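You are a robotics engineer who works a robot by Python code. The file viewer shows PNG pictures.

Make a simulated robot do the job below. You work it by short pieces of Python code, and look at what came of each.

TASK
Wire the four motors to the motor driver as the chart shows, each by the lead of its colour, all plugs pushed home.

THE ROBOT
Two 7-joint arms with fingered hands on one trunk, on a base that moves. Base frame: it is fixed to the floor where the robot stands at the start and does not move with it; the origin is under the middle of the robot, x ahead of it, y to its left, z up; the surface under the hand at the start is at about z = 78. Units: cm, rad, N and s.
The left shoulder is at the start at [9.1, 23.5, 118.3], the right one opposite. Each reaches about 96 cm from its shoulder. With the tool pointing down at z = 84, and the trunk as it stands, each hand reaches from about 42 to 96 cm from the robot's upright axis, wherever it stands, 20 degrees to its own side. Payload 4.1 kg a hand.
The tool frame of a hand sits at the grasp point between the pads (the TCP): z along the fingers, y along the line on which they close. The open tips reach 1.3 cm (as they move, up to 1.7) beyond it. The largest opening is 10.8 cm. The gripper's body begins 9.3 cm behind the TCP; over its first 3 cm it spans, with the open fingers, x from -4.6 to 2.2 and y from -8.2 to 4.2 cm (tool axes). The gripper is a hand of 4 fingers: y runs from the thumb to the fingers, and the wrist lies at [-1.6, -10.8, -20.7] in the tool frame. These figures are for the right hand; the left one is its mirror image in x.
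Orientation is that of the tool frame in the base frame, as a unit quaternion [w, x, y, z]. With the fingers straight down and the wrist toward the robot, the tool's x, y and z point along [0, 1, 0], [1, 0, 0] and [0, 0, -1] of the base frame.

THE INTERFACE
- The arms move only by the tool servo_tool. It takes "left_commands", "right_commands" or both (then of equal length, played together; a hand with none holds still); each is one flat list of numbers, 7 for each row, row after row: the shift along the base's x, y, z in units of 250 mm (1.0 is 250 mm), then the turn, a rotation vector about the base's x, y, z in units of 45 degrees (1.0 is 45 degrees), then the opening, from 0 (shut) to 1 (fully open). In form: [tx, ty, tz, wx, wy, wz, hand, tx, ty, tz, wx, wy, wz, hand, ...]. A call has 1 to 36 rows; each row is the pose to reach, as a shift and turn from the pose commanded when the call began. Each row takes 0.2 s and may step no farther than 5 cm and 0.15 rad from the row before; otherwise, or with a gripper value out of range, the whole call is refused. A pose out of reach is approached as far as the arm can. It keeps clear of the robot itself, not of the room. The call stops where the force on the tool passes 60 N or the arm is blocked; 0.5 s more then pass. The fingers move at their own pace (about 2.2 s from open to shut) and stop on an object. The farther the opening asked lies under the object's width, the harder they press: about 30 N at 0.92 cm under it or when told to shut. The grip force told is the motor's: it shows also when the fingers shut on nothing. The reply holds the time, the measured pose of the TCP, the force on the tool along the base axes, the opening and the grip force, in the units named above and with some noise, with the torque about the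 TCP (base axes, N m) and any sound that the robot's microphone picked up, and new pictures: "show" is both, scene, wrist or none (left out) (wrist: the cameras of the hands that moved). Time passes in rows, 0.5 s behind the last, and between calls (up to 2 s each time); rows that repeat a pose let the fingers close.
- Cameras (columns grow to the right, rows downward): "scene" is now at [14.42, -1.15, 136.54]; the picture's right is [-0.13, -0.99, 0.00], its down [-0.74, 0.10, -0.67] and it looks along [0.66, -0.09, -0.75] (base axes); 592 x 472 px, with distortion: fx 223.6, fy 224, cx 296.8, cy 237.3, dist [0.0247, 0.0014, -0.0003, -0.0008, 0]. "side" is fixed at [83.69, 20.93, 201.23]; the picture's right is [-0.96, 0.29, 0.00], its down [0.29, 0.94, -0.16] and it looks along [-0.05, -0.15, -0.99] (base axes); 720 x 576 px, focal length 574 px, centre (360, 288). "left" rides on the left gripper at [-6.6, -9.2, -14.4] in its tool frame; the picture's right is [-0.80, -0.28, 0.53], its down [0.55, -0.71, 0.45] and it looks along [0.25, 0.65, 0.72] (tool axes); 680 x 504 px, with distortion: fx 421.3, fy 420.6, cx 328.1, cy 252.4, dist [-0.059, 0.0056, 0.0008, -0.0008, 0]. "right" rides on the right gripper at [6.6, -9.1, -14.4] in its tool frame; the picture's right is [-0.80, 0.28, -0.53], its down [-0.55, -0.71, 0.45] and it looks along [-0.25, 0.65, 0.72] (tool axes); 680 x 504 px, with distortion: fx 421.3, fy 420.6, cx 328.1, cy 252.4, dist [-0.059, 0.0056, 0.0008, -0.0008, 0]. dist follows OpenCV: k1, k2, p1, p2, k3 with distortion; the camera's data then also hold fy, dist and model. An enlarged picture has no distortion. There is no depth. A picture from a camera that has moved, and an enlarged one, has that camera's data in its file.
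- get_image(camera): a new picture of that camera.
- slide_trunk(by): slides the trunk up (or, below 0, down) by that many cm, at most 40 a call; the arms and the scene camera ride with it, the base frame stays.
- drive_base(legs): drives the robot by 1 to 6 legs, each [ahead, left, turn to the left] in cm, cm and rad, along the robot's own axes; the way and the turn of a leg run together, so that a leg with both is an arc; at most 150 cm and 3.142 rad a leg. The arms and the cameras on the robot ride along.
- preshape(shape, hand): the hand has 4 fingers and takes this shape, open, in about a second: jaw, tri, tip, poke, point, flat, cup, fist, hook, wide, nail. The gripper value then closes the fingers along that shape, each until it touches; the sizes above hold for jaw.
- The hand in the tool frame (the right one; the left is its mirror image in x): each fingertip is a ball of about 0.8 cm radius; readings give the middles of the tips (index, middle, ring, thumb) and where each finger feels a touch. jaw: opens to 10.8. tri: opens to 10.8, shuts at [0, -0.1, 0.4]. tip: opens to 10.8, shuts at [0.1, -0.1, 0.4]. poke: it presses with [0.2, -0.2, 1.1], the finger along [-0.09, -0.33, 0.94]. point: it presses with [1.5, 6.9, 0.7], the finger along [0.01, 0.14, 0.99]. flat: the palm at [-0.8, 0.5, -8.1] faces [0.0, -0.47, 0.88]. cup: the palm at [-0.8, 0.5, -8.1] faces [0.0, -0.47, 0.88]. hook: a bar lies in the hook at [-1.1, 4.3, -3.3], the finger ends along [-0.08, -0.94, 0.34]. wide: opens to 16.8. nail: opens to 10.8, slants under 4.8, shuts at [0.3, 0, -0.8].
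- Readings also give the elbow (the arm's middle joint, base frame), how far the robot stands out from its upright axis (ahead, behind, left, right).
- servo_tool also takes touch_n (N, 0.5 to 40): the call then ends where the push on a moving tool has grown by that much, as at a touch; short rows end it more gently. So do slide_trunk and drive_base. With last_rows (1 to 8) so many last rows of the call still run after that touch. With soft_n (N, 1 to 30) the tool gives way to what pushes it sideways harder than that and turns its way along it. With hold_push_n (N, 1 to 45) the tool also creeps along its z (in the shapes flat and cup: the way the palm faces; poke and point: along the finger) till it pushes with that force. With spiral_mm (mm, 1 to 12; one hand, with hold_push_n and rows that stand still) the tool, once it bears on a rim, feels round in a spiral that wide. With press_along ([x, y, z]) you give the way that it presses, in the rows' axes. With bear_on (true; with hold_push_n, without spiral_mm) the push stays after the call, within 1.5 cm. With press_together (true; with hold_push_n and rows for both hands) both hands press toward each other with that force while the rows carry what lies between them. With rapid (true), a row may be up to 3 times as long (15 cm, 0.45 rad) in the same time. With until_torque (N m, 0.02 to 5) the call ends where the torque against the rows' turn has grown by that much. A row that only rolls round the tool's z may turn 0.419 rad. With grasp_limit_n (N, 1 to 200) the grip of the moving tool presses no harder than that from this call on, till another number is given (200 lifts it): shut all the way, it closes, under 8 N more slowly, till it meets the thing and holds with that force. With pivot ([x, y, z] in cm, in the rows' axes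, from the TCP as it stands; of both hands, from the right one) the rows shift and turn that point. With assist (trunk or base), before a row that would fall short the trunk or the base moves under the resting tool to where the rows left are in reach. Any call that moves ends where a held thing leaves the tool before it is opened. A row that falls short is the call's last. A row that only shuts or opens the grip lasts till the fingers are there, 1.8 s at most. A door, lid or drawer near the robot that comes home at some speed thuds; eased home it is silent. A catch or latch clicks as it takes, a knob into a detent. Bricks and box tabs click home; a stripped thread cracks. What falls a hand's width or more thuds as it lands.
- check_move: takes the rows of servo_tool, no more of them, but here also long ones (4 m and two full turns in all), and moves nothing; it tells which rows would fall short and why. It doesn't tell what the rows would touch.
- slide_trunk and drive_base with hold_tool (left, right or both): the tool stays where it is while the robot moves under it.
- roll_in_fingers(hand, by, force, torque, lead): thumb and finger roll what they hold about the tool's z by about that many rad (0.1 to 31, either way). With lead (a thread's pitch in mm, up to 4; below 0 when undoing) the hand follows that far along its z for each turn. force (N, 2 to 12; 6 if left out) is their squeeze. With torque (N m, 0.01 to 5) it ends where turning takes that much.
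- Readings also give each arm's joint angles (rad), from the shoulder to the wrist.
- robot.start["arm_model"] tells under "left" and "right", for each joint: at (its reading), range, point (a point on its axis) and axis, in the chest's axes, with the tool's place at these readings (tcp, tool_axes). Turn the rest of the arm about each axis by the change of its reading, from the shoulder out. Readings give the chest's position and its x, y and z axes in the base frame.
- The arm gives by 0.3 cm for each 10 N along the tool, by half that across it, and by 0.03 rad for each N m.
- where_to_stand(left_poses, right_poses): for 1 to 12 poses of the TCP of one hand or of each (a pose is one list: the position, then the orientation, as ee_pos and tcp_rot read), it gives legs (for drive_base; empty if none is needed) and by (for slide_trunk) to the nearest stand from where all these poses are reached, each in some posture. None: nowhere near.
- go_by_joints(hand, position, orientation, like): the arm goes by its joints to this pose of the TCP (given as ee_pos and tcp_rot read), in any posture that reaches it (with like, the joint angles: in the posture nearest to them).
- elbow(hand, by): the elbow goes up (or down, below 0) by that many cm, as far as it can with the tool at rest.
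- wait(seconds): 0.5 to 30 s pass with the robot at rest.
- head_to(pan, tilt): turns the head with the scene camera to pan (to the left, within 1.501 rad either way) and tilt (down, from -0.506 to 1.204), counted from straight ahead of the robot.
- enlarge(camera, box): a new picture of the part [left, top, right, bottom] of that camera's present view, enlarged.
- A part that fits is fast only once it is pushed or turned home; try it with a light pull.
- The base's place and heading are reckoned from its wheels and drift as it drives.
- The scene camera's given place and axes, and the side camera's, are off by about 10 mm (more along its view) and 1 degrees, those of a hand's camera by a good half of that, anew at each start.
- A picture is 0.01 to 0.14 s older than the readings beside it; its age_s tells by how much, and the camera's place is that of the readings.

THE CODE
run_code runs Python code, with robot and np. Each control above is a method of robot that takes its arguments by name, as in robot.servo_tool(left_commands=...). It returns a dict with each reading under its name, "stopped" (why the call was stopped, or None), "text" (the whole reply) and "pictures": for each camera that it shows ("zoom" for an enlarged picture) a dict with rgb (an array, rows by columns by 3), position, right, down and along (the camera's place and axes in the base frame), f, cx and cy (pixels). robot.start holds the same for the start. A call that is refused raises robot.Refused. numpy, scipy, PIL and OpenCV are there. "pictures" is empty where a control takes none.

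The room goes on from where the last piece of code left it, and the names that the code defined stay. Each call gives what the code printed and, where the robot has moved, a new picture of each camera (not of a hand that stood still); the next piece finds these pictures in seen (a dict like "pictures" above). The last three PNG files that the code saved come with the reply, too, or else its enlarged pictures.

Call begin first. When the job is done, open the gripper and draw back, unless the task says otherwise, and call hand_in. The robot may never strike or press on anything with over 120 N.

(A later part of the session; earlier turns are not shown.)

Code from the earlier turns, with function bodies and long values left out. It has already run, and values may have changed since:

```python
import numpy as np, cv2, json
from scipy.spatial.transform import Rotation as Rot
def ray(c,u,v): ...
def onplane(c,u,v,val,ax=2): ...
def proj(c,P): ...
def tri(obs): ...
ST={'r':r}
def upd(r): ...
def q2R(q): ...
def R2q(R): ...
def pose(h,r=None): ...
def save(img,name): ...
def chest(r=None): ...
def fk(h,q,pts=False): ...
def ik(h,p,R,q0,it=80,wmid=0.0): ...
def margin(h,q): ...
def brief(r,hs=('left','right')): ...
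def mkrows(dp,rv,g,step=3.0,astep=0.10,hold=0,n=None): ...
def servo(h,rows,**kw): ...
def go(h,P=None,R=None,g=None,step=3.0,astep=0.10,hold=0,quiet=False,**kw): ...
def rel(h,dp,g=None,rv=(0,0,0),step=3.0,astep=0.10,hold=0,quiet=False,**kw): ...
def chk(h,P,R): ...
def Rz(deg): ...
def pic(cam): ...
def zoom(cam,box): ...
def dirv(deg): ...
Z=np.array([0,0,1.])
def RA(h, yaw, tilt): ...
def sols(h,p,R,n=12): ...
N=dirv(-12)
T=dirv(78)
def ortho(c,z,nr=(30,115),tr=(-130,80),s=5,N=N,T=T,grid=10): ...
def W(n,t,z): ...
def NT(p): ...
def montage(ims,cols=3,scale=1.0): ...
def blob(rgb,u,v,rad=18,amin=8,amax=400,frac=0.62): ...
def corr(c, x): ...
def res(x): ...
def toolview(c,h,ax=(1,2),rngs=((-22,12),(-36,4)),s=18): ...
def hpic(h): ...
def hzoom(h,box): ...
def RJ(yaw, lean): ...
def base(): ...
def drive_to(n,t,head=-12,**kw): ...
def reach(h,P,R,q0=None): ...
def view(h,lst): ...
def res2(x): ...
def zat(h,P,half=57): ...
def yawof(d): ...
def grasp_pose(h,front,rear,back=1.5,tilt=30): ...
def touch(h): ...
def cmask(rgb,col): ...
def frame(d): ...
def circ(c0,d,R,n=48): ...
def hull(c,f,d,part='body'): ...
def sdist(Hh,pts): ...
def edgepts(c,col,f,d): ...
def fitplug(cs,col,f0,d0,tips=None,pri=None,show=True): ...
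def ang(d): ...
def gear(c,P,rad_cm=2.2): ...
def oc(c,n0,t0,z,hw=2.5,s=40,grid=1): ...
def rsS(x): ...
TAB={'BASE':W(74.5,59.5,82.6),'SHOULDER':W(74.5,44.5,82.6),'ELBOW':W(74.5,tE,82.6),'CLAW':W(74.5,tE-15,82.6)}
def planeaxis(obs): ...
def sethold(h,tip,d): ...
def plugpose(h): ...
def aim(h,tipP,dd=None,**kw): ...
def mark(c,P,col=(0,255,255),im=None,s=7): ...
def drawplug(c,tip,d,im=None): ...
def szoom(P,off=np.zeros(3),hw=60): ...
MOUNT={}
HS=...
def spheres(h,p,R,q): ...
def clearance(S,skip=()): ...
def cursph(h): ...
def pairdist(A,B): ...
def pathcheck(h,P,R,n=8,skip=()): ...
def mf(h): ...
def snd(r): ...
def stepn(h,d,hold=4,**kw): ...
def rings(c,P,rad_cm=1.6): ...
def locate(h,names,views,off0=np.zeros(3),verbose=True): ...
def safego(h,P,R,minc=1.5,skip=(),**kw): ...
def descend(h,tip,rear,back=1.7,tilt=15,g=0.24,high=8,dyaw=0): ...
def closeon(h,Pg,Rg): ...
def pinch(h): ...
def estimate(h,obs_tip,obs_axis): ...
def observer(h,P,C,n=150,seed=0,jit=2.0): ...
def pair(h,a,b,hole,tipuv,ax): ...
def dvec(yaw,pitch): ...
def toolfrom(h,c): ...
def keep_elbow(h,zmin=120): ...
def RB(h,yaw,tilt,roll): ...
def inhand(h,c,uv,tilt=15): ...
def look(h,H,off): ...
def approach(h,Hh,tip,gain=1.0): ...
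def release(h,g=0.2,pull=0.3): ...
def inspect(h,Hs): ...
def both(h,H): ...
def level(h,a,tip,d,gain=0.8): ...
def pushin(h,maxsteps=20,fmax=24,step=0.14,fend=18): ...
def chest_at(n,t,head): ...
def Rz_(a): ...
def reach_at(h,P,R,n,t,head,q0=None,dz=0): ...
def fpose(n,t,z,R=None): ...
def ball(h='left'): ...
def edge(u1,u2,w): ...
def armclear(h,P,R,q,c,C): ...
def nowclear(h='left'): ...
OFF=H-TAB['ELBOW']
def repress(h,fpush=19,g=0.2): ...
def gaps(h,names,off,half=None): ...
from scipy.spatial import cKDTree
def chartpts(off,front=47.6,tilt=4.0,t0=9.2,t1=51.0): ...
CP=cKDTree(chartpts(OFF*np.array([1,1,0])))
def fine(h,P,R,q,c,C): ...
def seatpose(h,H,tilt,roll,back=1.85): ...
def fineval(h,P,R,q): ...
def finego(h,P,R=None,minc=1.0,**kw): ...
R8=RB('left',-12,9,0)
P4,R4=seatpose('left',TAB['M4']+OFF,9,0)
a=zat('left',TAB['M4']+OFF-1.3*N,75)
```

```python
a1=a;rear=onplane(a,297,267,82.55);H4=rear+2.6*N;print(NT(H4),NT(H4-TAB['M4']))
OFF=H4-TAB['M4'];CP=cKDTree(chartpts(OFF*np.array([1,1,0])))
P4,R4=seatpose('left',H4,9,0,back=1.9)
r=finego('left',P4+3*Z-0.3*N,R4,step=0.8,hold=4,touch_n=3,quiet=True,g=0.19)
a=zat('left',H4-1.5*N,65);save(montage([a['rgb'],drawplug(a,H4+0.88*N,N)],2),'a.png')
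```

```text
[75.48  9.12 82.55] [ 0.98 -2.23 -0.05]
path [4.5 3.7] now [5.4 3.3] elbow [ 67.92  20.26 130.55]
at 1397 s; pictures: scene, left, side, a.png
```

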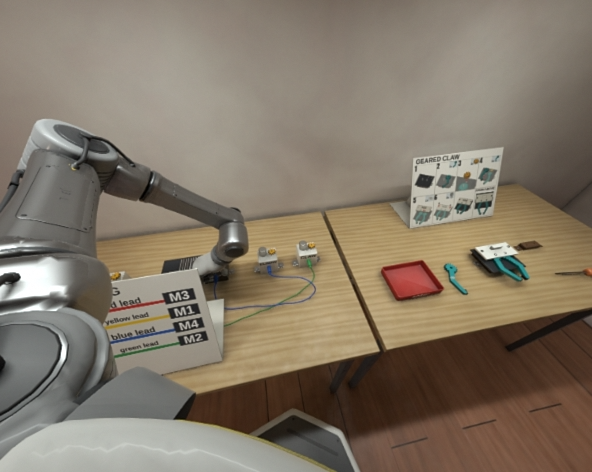

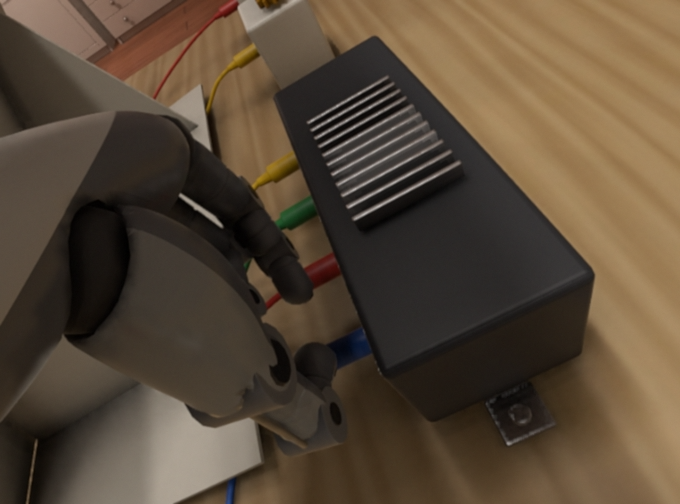

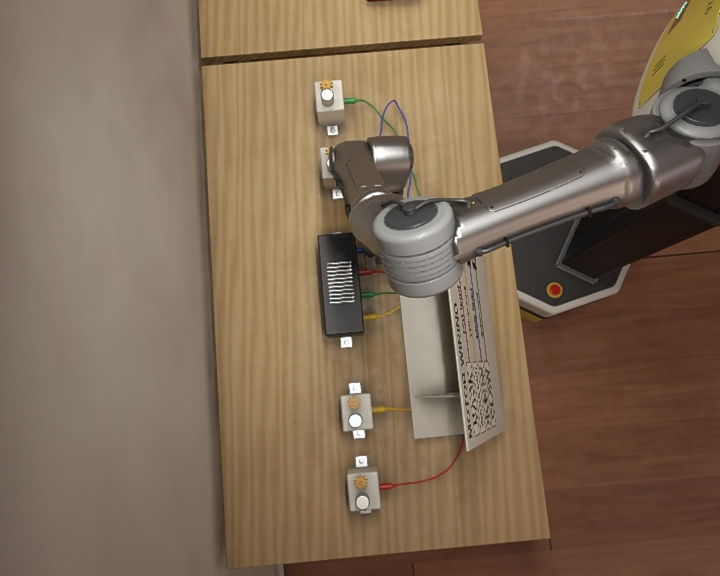

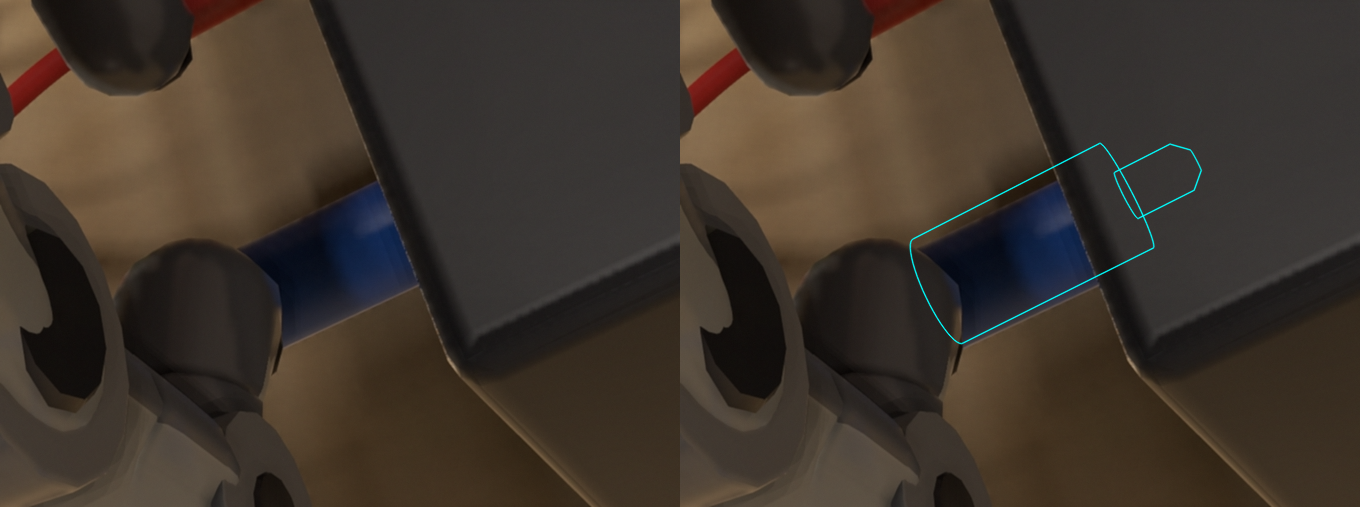

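```python
H4=H4-0.1*T-0.15*N
P4,R4=seatpose('left',H4,9,0,back=1.9)
r=finego('left',P4,R4,step=0.4,hold=4,touch_n=2.5)
a=zat('left',H4-1.5*N,55);save(montage([a['rgb'],drawplug(a,H4+0.88*N,N)],2),'a.png')
```

```text
t 1399.2 stopped=None
 left pos [73.74 -6.43 82.11] F [-0.2 -0.4 -1.1] mean [ 0.03 -0.12  0.03] w 2.07 gf 0.0 q [ 1.29  1.13 -2.02  1.71 -1.89  1.35  0.02]
  err 0.09 cm 0.002 rad
path [5.2 2.8] now [5.2 2.6] elbow [ 68.45  18.79 128.91]
at 1399 s; pictures: scene, left, side, a.png
```

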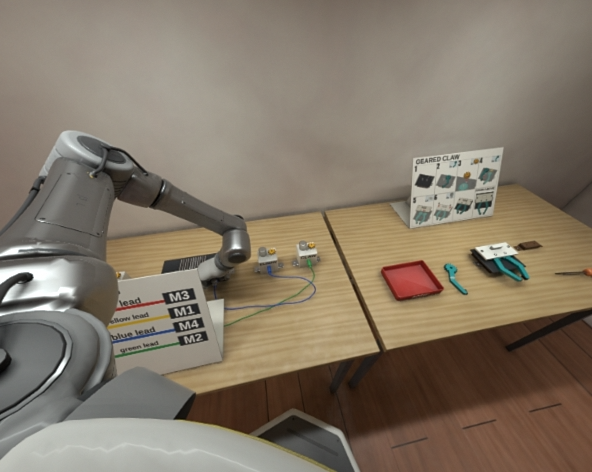

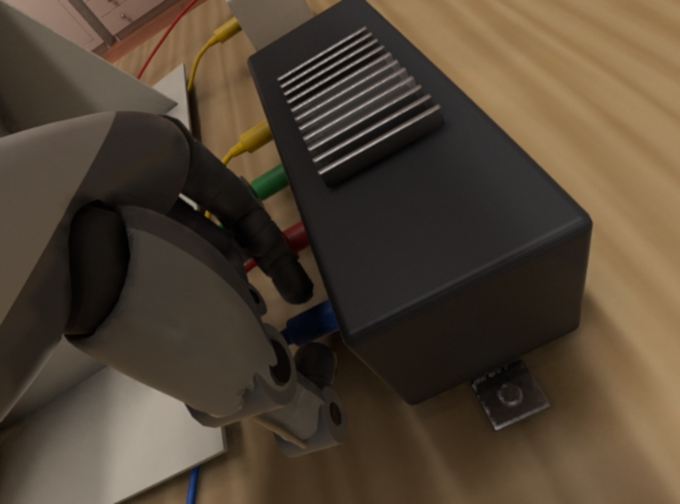

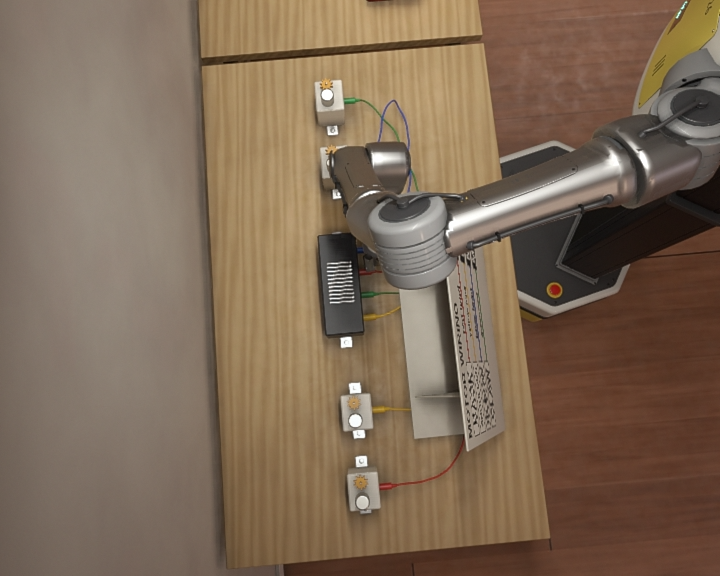

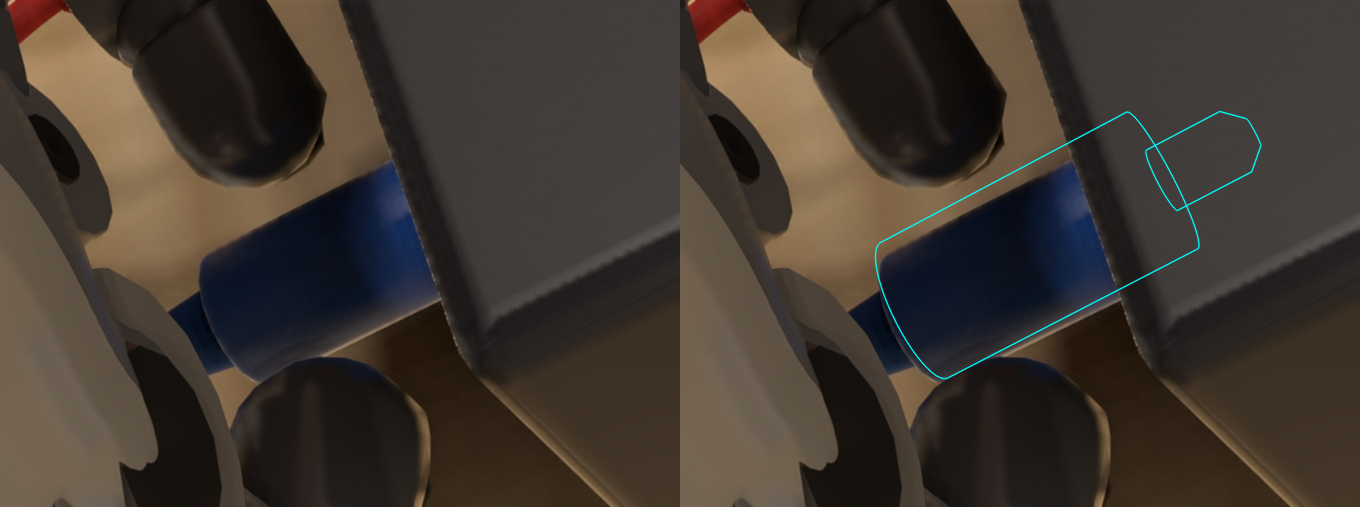

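```python
repress('left',fpush=15,g=0.19)
c=hpic('left');dn=H4@N-0.4-c['position']@N;print(dn)
r=finego('left',pose('left')[0]+dn*N+3*Z,step=1,hold=4,quiet=True)
OFF=H4-TAB['M4']
save(montage(gaps('left',['M4','M3','M2'],OFF),3),'a.png')
```

```text
closed [-0.37  0.28  0.24] 0.61 left_touch: [[-0.26, 0.59, -0.51], -, -, [0.11, -0.49, -0.28]]
[73.45  9.05 82.15] F [-0.73  0.58  0.53] w 0.46 gf 25.1 left_touch: [[0.16, 0.61, -0.22], -, -, [0.28, -0.58, -0.18]] []
[73.46  9.04 82.12] F [-2.32  1.14  1.63] w 0.46 gf 24.5 left_touch: [[0.13, 0.69, -0.26], -, -, [0.14, -0.51, -0.24]] []
[73.47  9.04 82.14] F [-5.36  1.25 -0.1 ] w 0.47 gf 25.5 left_touch: [[0.16, 0.76, -0.24], -, -, [0.2, -0.37, -0.22]] []
[73.49  9.05 82.16] F [-7.96  0.36  0.25] w 0.47 gf 25.5 left_touch: [[-0.02, 0.66, -0.36], -, -, [0.25, -0.54, -0.17]] []
[73.61  9.05 82.13] F [-9.88  0.24  0.4 ] w 0.45 gf 24.9 left_touch: [[-0.01, 0.66, -0.31], -, -, [0.22, -0.56, -0.25]] []
[73.65  9.02 82.15] F [-12.51   0.34   0.15] w 0.46 gf 24.5 left_touch: [[0.04, 0.74, -0.38], -, -, [0.15, -0.5, -0.17]] []
[73.6   8.85 82.24] F [-15.26  -0.68  -0.02] w 0.45 gf 24.8 left_touch: [[-0.1, 0.68, -0.41], -, -, [0.24, -0.51, -0.16]] []
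[73.6   8.86 82.25] F [-11.88  -1.44   0.34] w 0.45 gf 25.2 left_touch: [[-0.01, 0.64, -0.37], -, -, [0.18, -0.46, -0.21]] []
[73.59  8.84 82.22] F [-8.47  0.04  1.44] w 0.45 gf 25.0 left_touch: [[0.02, 0.67, -0.43], -, -, [0.26, -0.49, -0.11]] []
[73.59  8.84 82.24] F [-6.34 -0.23  0.24] w 0.43 gf 25.5 left_touch: [[0.03, 0.65, -0.36], -, -, [0.17, -0.55, -0.26]] []
-2.475364913693511
path [2.  6.7] now [2.  7.6] elbow [ 66.37  23.69 136.57]
at 1423 s; pictures: scene, left, side, a.png
```

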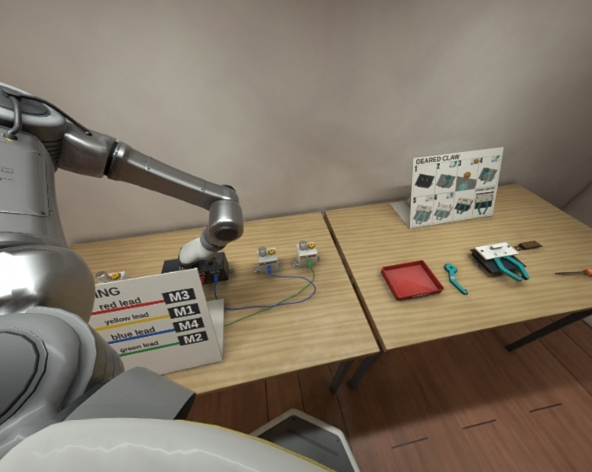

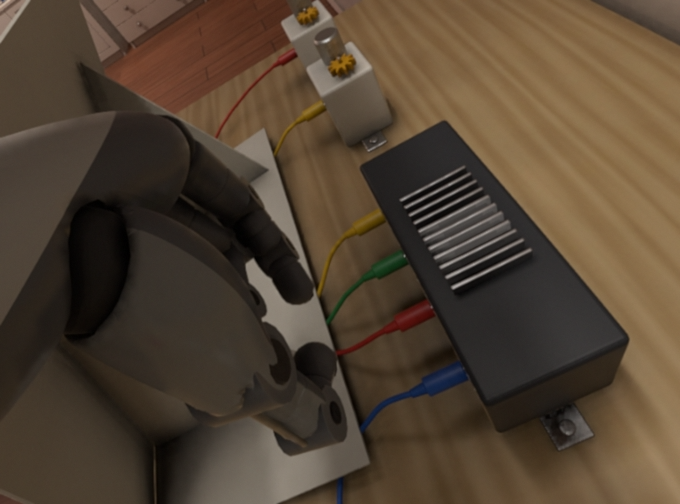

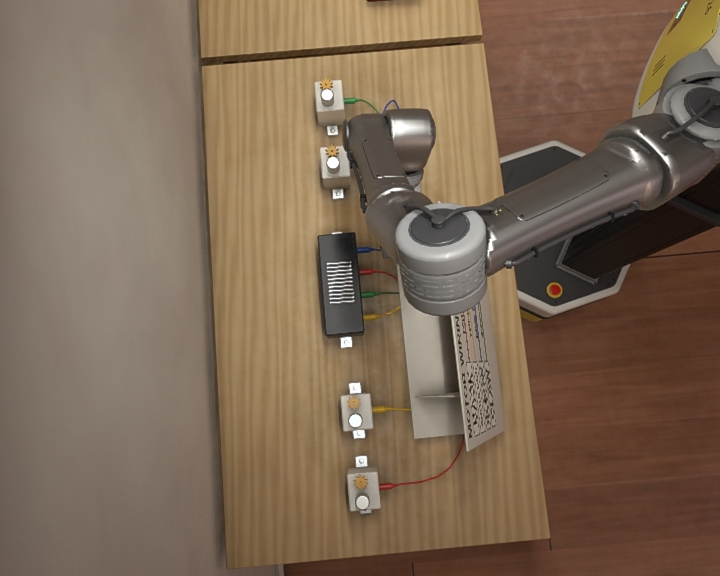

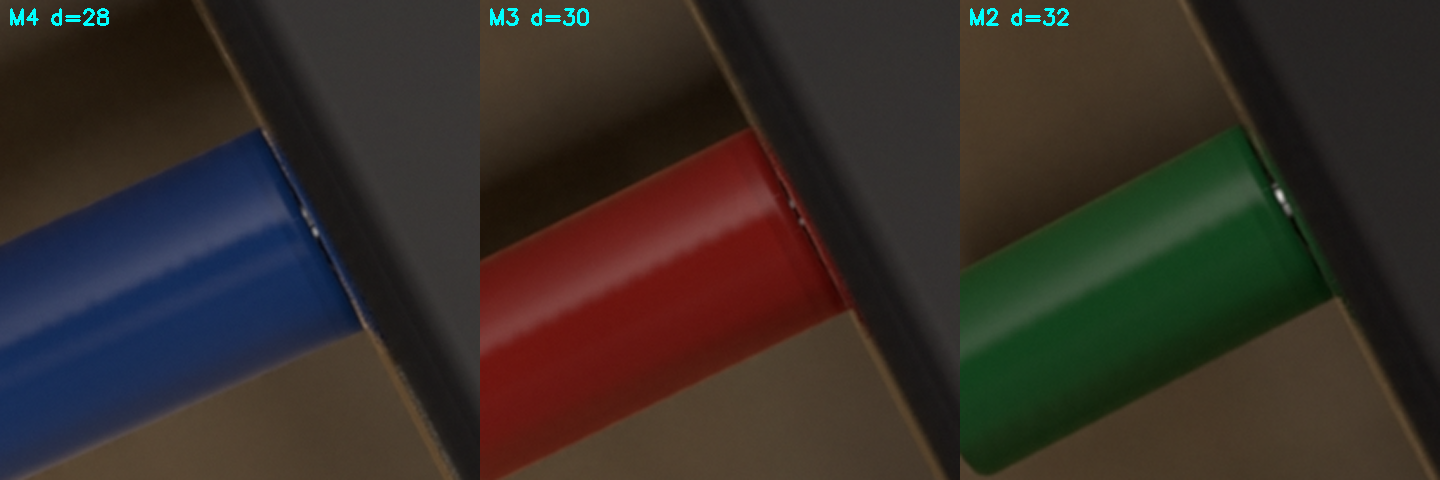

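```python
H2=H4+9.6*T-0.05*T
r=finego('left',pose('left')[0]+3.0*N,step=1,quiet=True)
P2,R2=seatpose('left',H2,7,10,back=1.9)
r=finego('left',P2+10*Z,R2,step=1.0,astep=0.05,hold=4,touch_n=3,quiet=True)
a=zat('left',H2-1.5*N,75);save(montage([a['rgb'],drawplug(a,H2+0.88*N,N)],2),'a.png')
q=np.array(ST['r']['left_joint angles']);c,C=chest()
for dz in (6,3,0):
    q,e=ik('left',C.T@(P2+dz*Z-c),C.T@R2,q);print(dz,fineval('left',P2+dz*Z,R2,q))
```

```text
path [2.4 7.6] now [5.  8.6] elbow [ 66.25  23.53 136.48]
path [4.3 5.8] now [4.2 5.5] elbow [ 59.83  33.6  137.45]
6 (np.float64(3.26190571857898), np.float64(3.23234612445998))
3 (np.float64(2.2271924554462093), np.float64(2.1964755412394448))
0 (np.float64(2.287683523727874), np.float64(1.7009991212996258))
at 1429 s; pictures: scene, left, side, a.png
```

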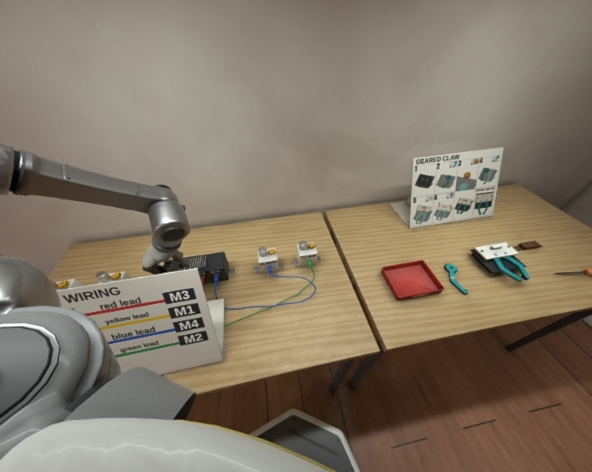

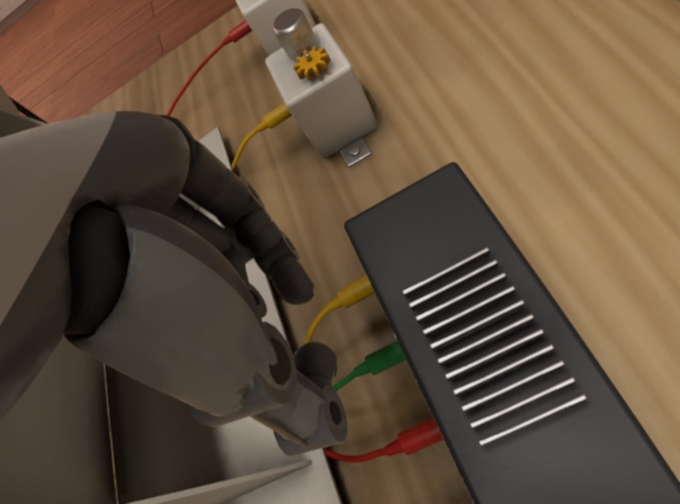

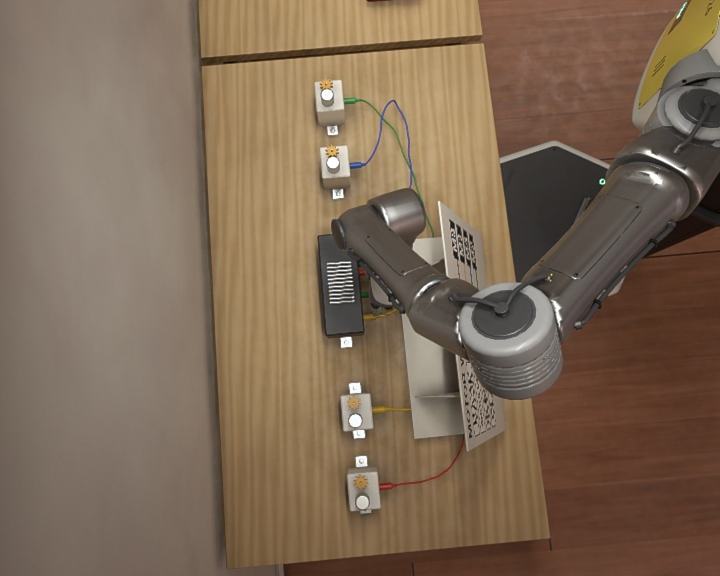

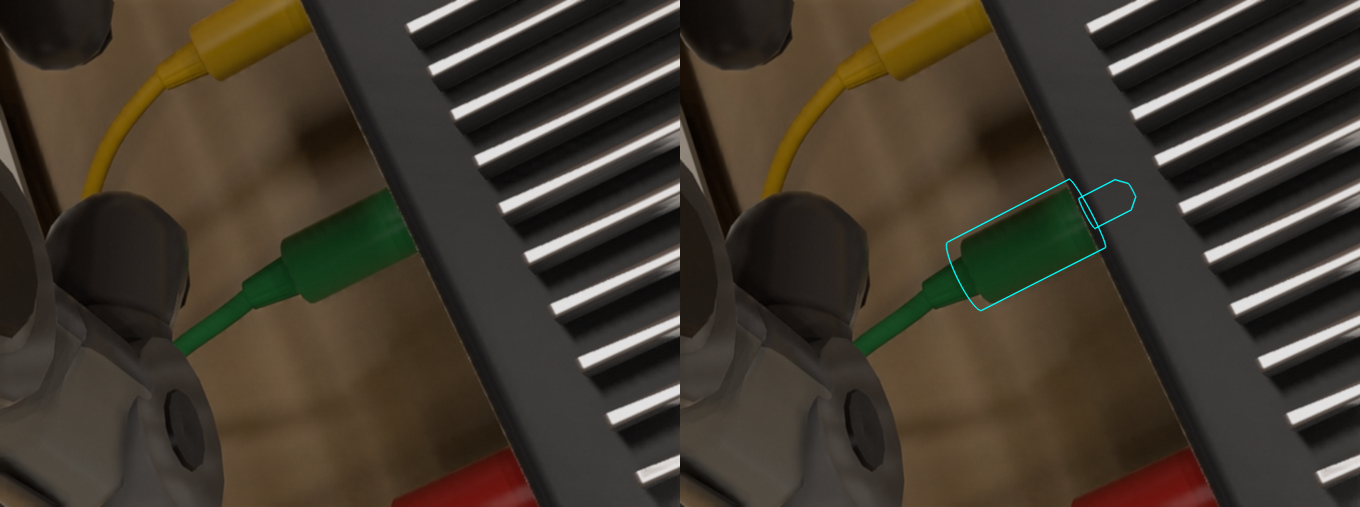

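```python
H2=H2+0.12*N-0.03*T
P2,R2=seatpose('left',H2,7,10,back=1.9)
r=finego('left',P2+3*Z-0.2*N,R2,step=0.8,hold=2,touch_n=2.5,quiet=True)
r=finego('left',P2,R2,step=0.4,hold=4,touch_n=2.5)
a=zat('left',H2-1.5*N,55);save(montage([a['rgb'],drawplug(a,H2+0.88*N,N)],2),'a.png')
```

```text
path [2.1 2.1] now [2.2 1.8] elbow [ 62.97  30.64 133.59]
t 1434.9 stopped=None
 left pos [75.57  2.6  81.93] F [0.1 0.3 0.8] mean [ 0.08 -0.74  0.43] w 1.92 gf 0.0 q [ 1.23  1.44 -2.05  1.78 -1.95  1.07 -0.16]
  err 0.27 cm 0.004 rad
path [2.1 1.8] now [2.3 1.4] elbow [ 64.    29.4  131.63]
at 1435 s; pictures: scene, left, side, a.png
```

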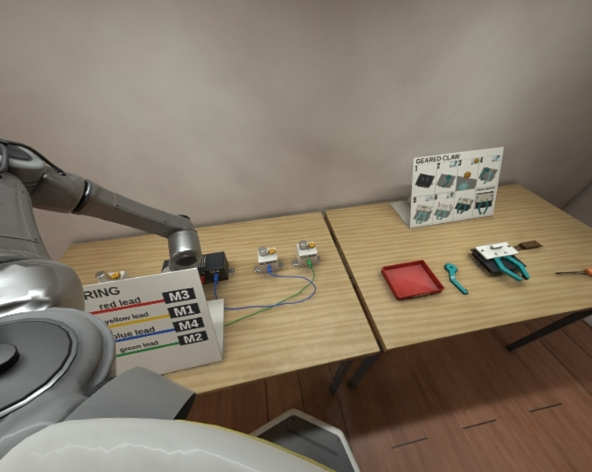

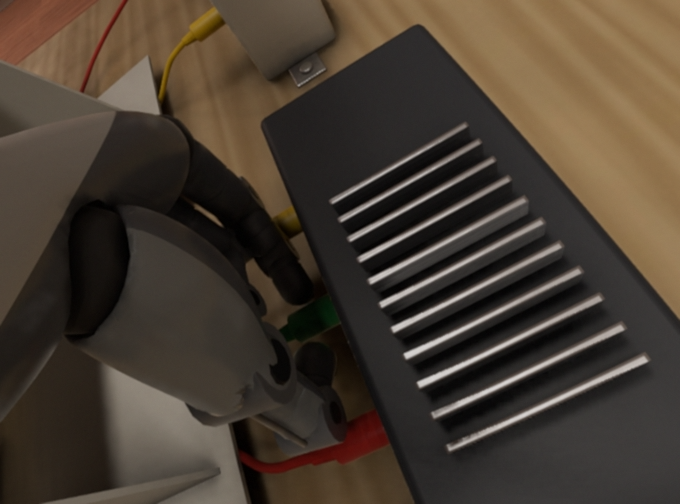

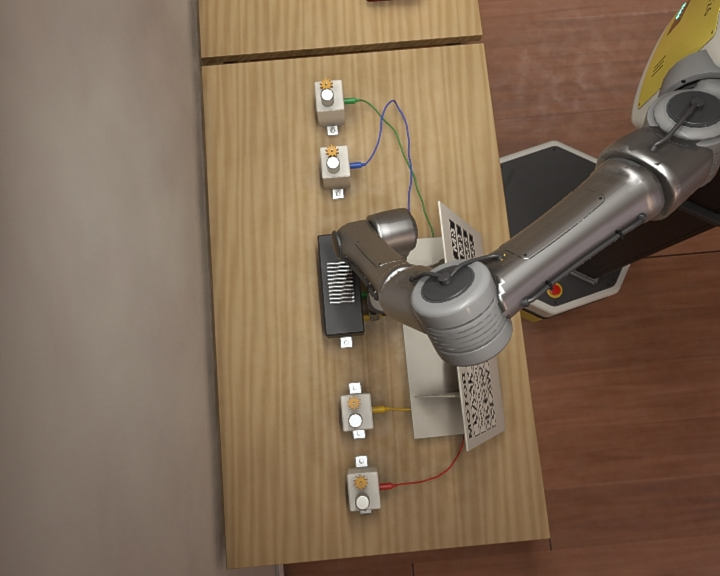

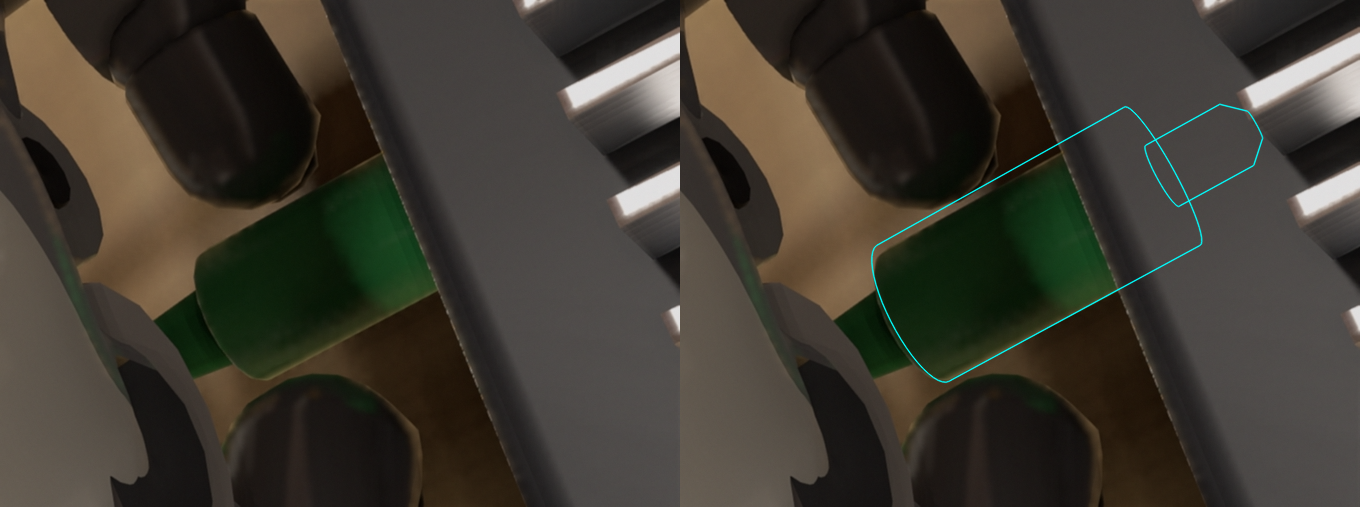

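```python
repress('left',fpush=16,g=0.19)
r=finego('left',pose('left')[0]+12*Z,step=1.5,quiet=True)
p,R=pose('left');R15=RB('left',-12,12,0)
P=W(0,14,109);cam=R15@MOUNT['left'][0];P=P+(H2@N-0.35-cam@N)*N
r=finego('left',P,R15,step=1.5,hold=5,quiet=True)
print(NT(hpic('left')['position']))
save(montage(gaps('left',['M4','M3','M2','M1','SHOULDER','BASE'],OFF),3),'a.png')
```

```text
closed [-0.51  0.32  0.09] 0.73 left_touch: [[-0.2, 0.72, -0.58], -, -, [-0.15, -0.53, -0.67]]
[73.35 18.28 81.93] F [-1.13  0.06 -0.04] w 0.57 gf 24.8 left_touch: [[-0.2, 0.77, -0.64], -, -, [-0.06, -0.4, -0.59]] []
[73.38 18.3  81.93] F [-5.45 -0.13 -0.16] w 0.58 gf 24.7 left_touch: [[-0.19, 0.73, -0.63], -, -, [-0.06, -0.4, -0.62]] []
[73.41 18.29 81.94] F [-7.74  0.72  0.48] w 0.55 gf 24.4 left_touch: [[-0.24, 0.8, -0.73], -, -, [-0.09, -0.42, -0.57]] []
[73.34 18.42 81.97] F [-9.31 -0.55  0.43] w 0.55 gf 24.9 left_touch: [[-0.18, 0.71, -0.65], -, -, [-0.11, -0.39, -0.6]] []
[73.38 18.41 82.  ] F [-11.49  -0.58   0.15] w 0.55 gf 24.9 left_touch: [[-0.14, 0.72, -0.72], -, -, [-0.15, -0.39, -0.63]] []
[73.61 18.33 82.01] F [-13.72  -0.84   1.14] w 0.52 gf 25.0 left_touch: [[-0.21, 0.65, -0.6], -, -, [-0.01, -0.39, -0.45]] []
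[73.62 18.34 82.02] F [-15.03  -0.74   2.06] w 0.51 gf 24.8 left_touch: [[-0.22, 0.61, -0.65], -, -, [0.01, -0.41, -0.46]] []
[73.65 18.34 82.05] F [-17.77  -0.18  -0.47] w 0.51 gf 24.5 left_touch: [[-0.17, 0.69, -0.76], -, -, [-0.04, -0.4, -0.52]] []
[73.64 18.34 82.04] F [-16.78  -0.29  -0.48] w 0.51 gf 24.6 left_touch: [[-0.18, 0.67, -0.64], -, -, [0.03, -0.44, -0.57]] []
[73.63 18.33 82.04] F [-13.24   0.83   0.16] w 0.51 gf 25.2 left_touch: [[-0.19, 0.63, -0.69], -, -, [0.06, -0.33, -0.42]] []
[73.63 18.34 82.05] F [-10.51   0.     0.15] w 0.51 gf 25.6 left_touch: [[-0.16, 0.67, -0.63], -, -, [-0.05, -0.4, -0.57]] []
[73.59 18.34 82.05] F [-6.81  0.23  0.18] w 0.51 gf 24.9 left_touch: [[-0.24, 0.73, -0.63], -, -, [0.04, -0.41, -0.5]] []
path [4.  5.9] now [ 5.9 15.1] elbow [ 54.33  37.41 139.99]
path [ 6.  15.5] now [ 7.8 18.5] elbow [ 58.83  33.29 141.7 ]
[ 75.23   4.76 123.86]
at 1464 s; pictures: scene, left, side, a.png
```

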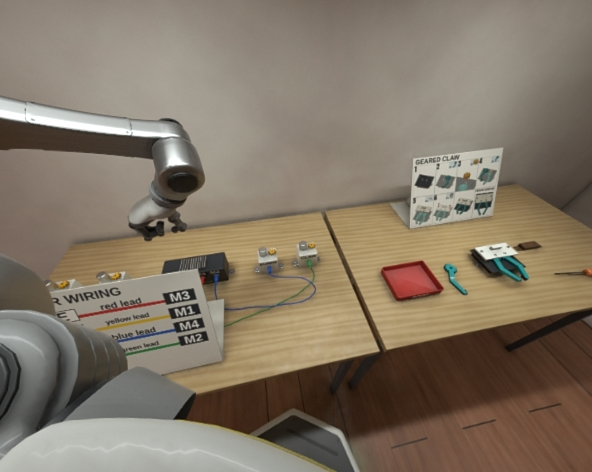

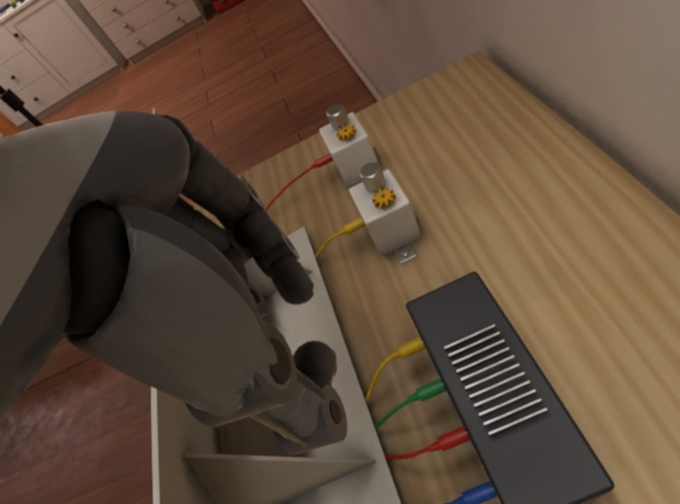

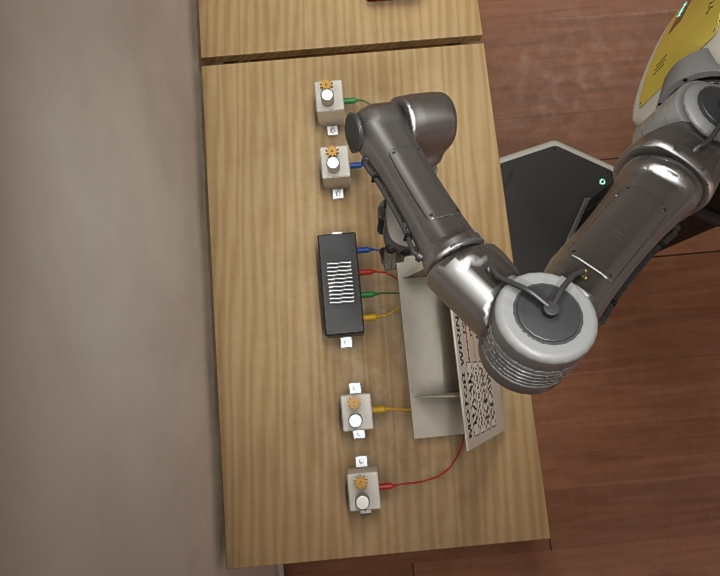

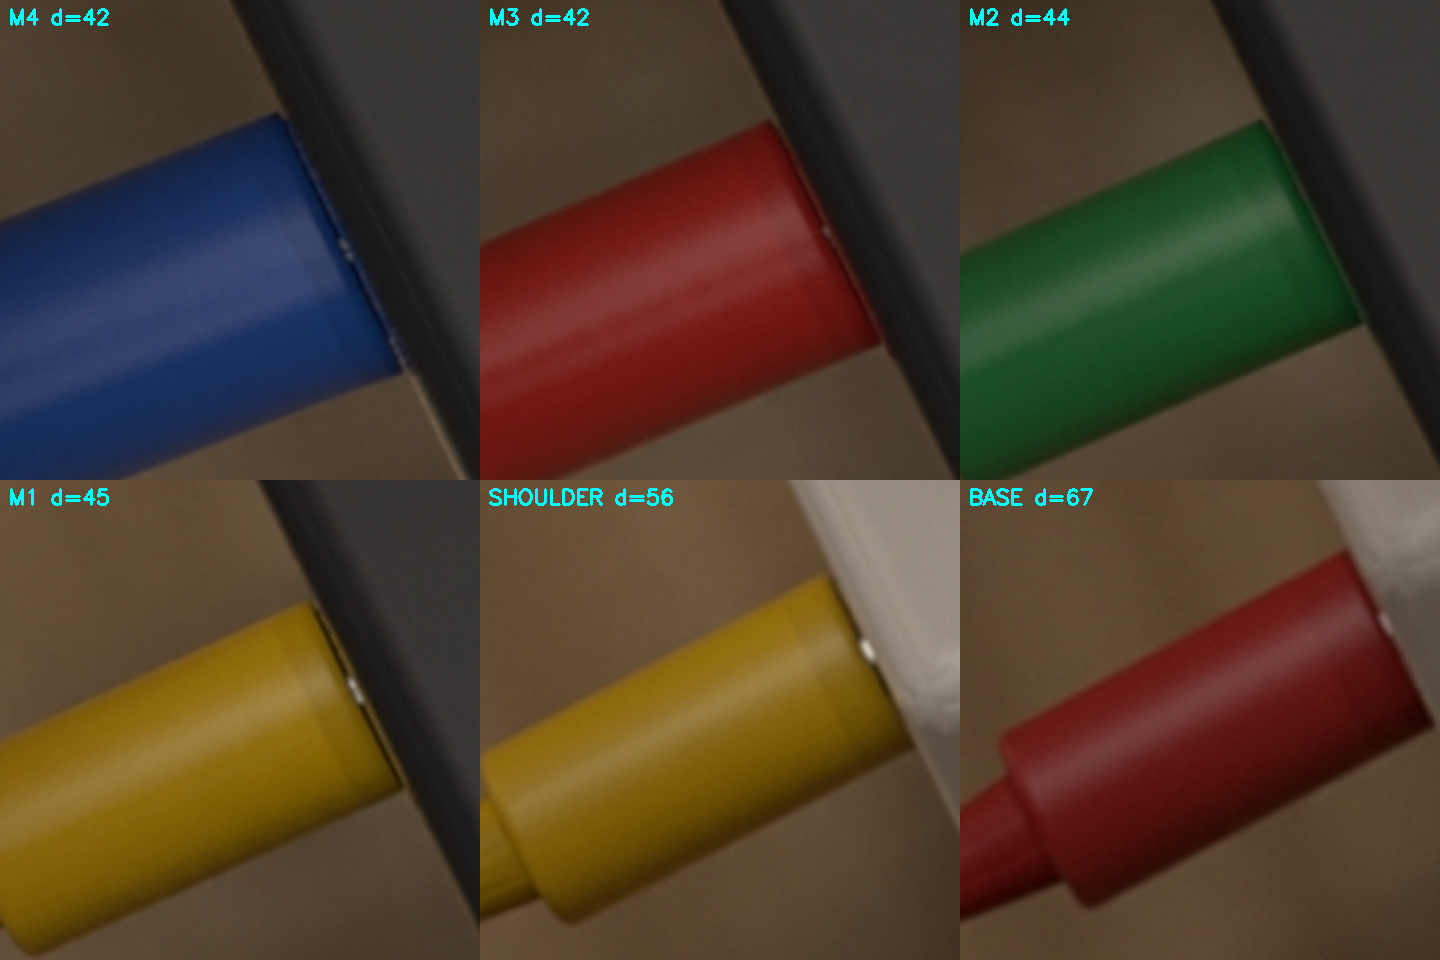

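```python
r=finego('left',W(62.5,-8,125),RA('left',-55,10),step=2.5,quiet=True)
print(ST['r']['stands out'],ST['r']['left_joint angles'])
r=drive_to(3,22,-12)
r=drive_to(10.5,49,20)
print('L',NT(pose('left')[0]),NT(np.array(ST['r']['left_elbow'])),'R',NT(pose('right')[0]),NT(np.array(ST['r']['right_elbow'])),ST['r']['right_joint angles'])
r=upd(robot.head_to(pan=-0.5,tilt=0.8))
```

```text
path [ 8.8 20.5] now [22.9 32.6] elbow [ 60.05  18.63 153.72]
[48.8, 28.9, 54.5, 59.3] [2.236, 1.25, -1.782, 2.189, -1.435, 1.822, -0.501]
base [ 3.13 21.76  0.  ] -12.146705256773451 None
base [10.58 48.78  0.  ] 20.168114388604977 None
L [ 35.41  94.03 125.18] [ 10.22 103.11 153.65] R [ 61.81  42.62 130.14] [ 54.8   16.01 154.46] [2.538, 1.466, -2.004, 2.251, -1.363, 1.927, -0.44]
at 1477 s; pictures: scene, right, left, side
```

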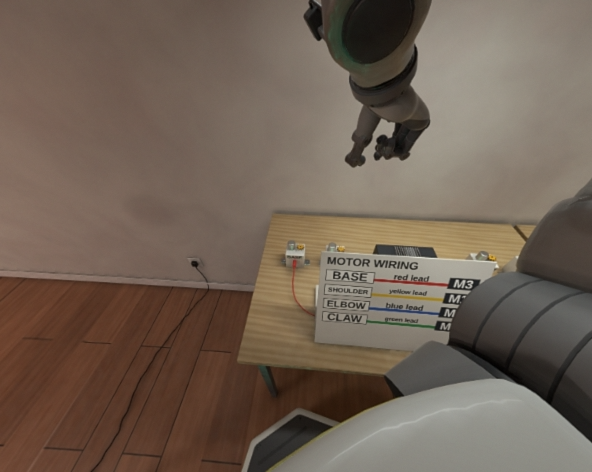

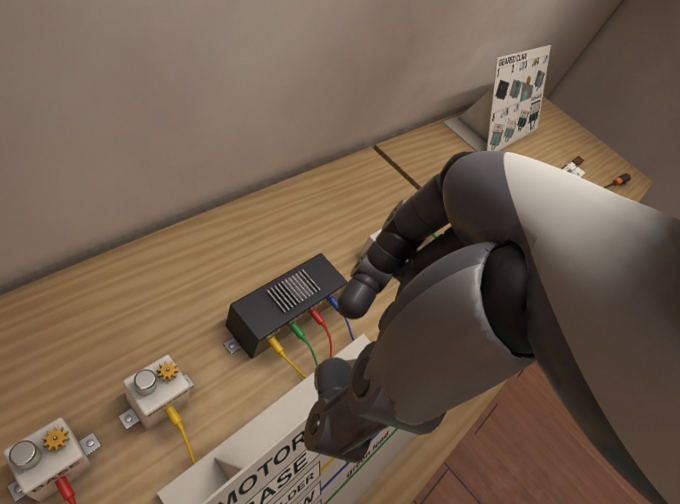

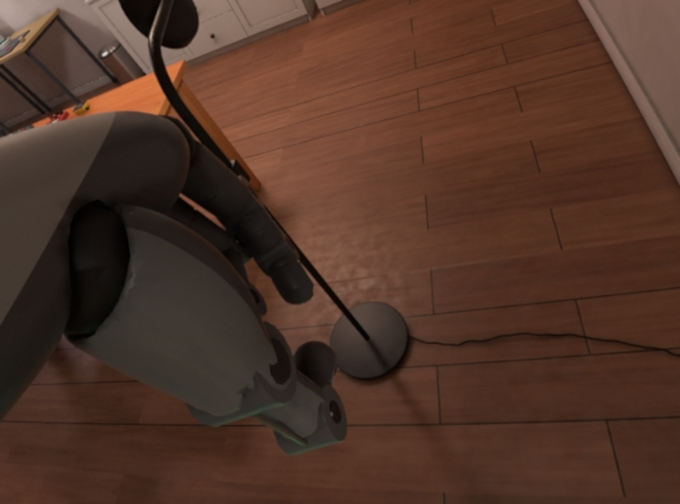

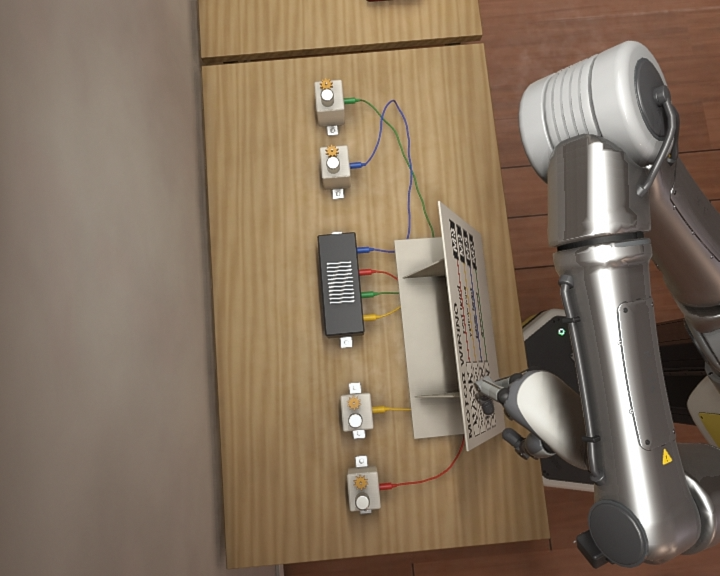

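```python
P1,R1=seatpose('right',TAB['M1']+OFF,7,0,back=1.9)
r=finego('right',W(74,25,116),R1,step=2.5,hold=3,quiet=True,g=0.19)
c=hpic('right')
a=zat('right',TAB['M1']+OFF-1.5*N,60);save(montage([a['rgb'],drawplug(a,TAB['M1']+OFF+0.88*N,N)],2),'a.png')
```

```text
path [14.9 26.2] now [14.8 26.5] elbow [ 54.91   7.45 144.2 ]
at 1481 s; pictures: scene, right, side, a.png
```

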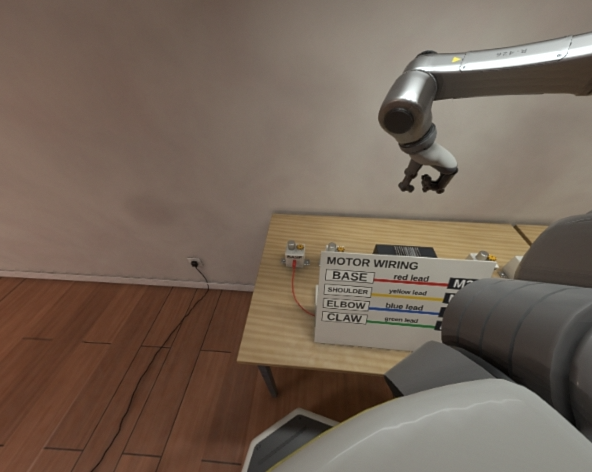

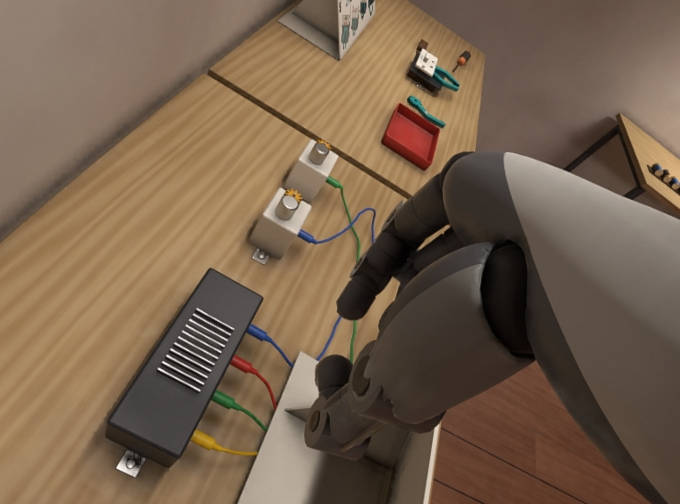

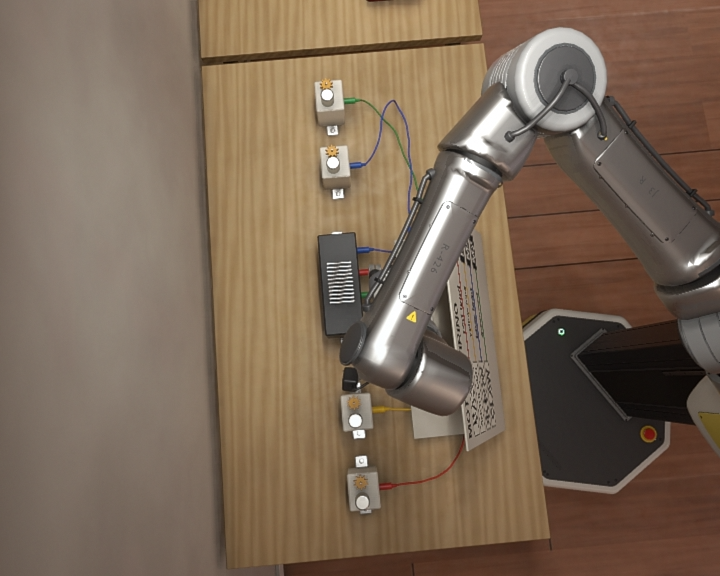

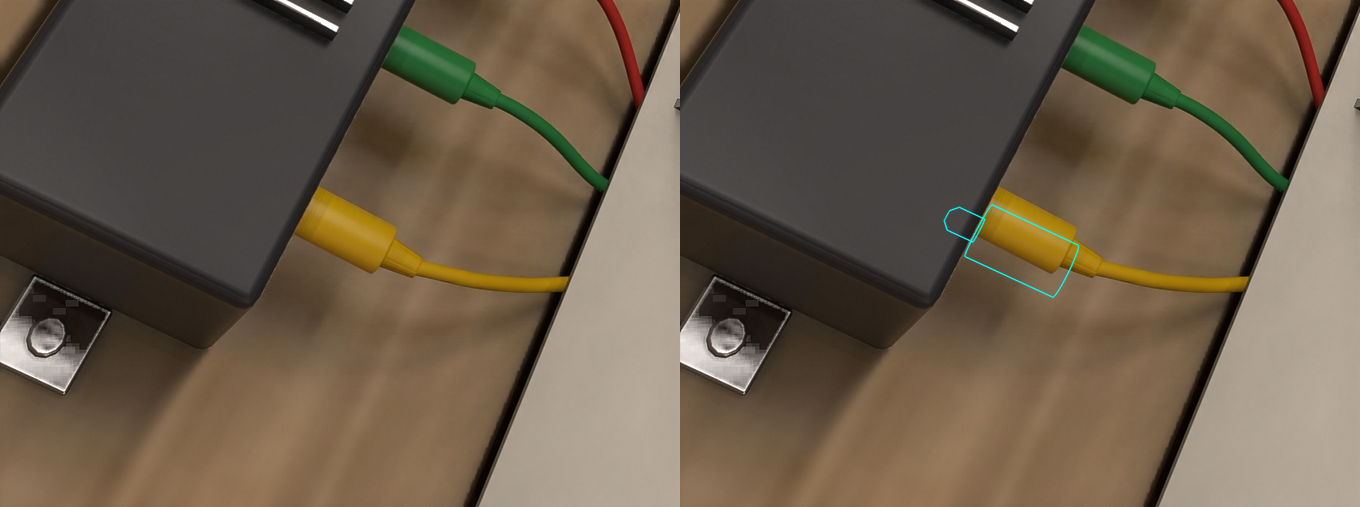

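```python
r1=onplane(a,385,250,82.55);r2=onplane(a,466,85,82.55);print(NT(r1),NT(r2),yawof(r1-r2)-90, NT(onplane(c,310,239,82.55)),NT(onplane(c,338,186,82.55)))
H1=r1+2.6*N;OFF=H1-TAB['M1'];print(NT(OFF));CP=cKDTree(chartpts(OFF*np.array([1,1,0])))
P1,R1=seatpose('right',H1,7,0,back=1.9)
r=finego('right',P1+20*Z,R1,step=1.5,quiet=True)
r=finego('right',P1+9*Z,R1,step=1.0,hold=4,touch_n=3,quiet=True)
a=zat('right',H1-1.5*N,75);save(montage([a['rgb'],drawplug(a,H1+0.88*N,N)],2),'a.png')
q=np.array(ST['r']['right_joint angles']);c,C=chest()
for dz in (6,3,0):
    q,e=ik('right',C.T@(P1+dz*Z-c),C.T@R1,q);print(dz,fineval('right',P1+dz*Z,R1,q))
```

```text
[72.97 22.98 82.55] [72.85 18.18 82.55] -13.346432690876469 [ 72.68 -10.34  82.55] [ 72.09 -25.23  82.55]
[ 1.07 -2.77 -0.05]
path [ 6. 13.] now [ 6.1 12.7] elbow [ 57.91   8.61 141.36]
path [4.2 4.1] now [4.2 4. ] elbow [ 62.89  13.44 137.05]
6 (np.float64(2.7402034817053824), np.float64(2.7163974802673962))
3 (np.float64(2.26757817033784), np.float64(2.144409793028035))
0 (np.float64(2.4268397175532685), np.float64(1.8009625544534353))
at 1489 s; pictures: scene, right, side, a.png
```

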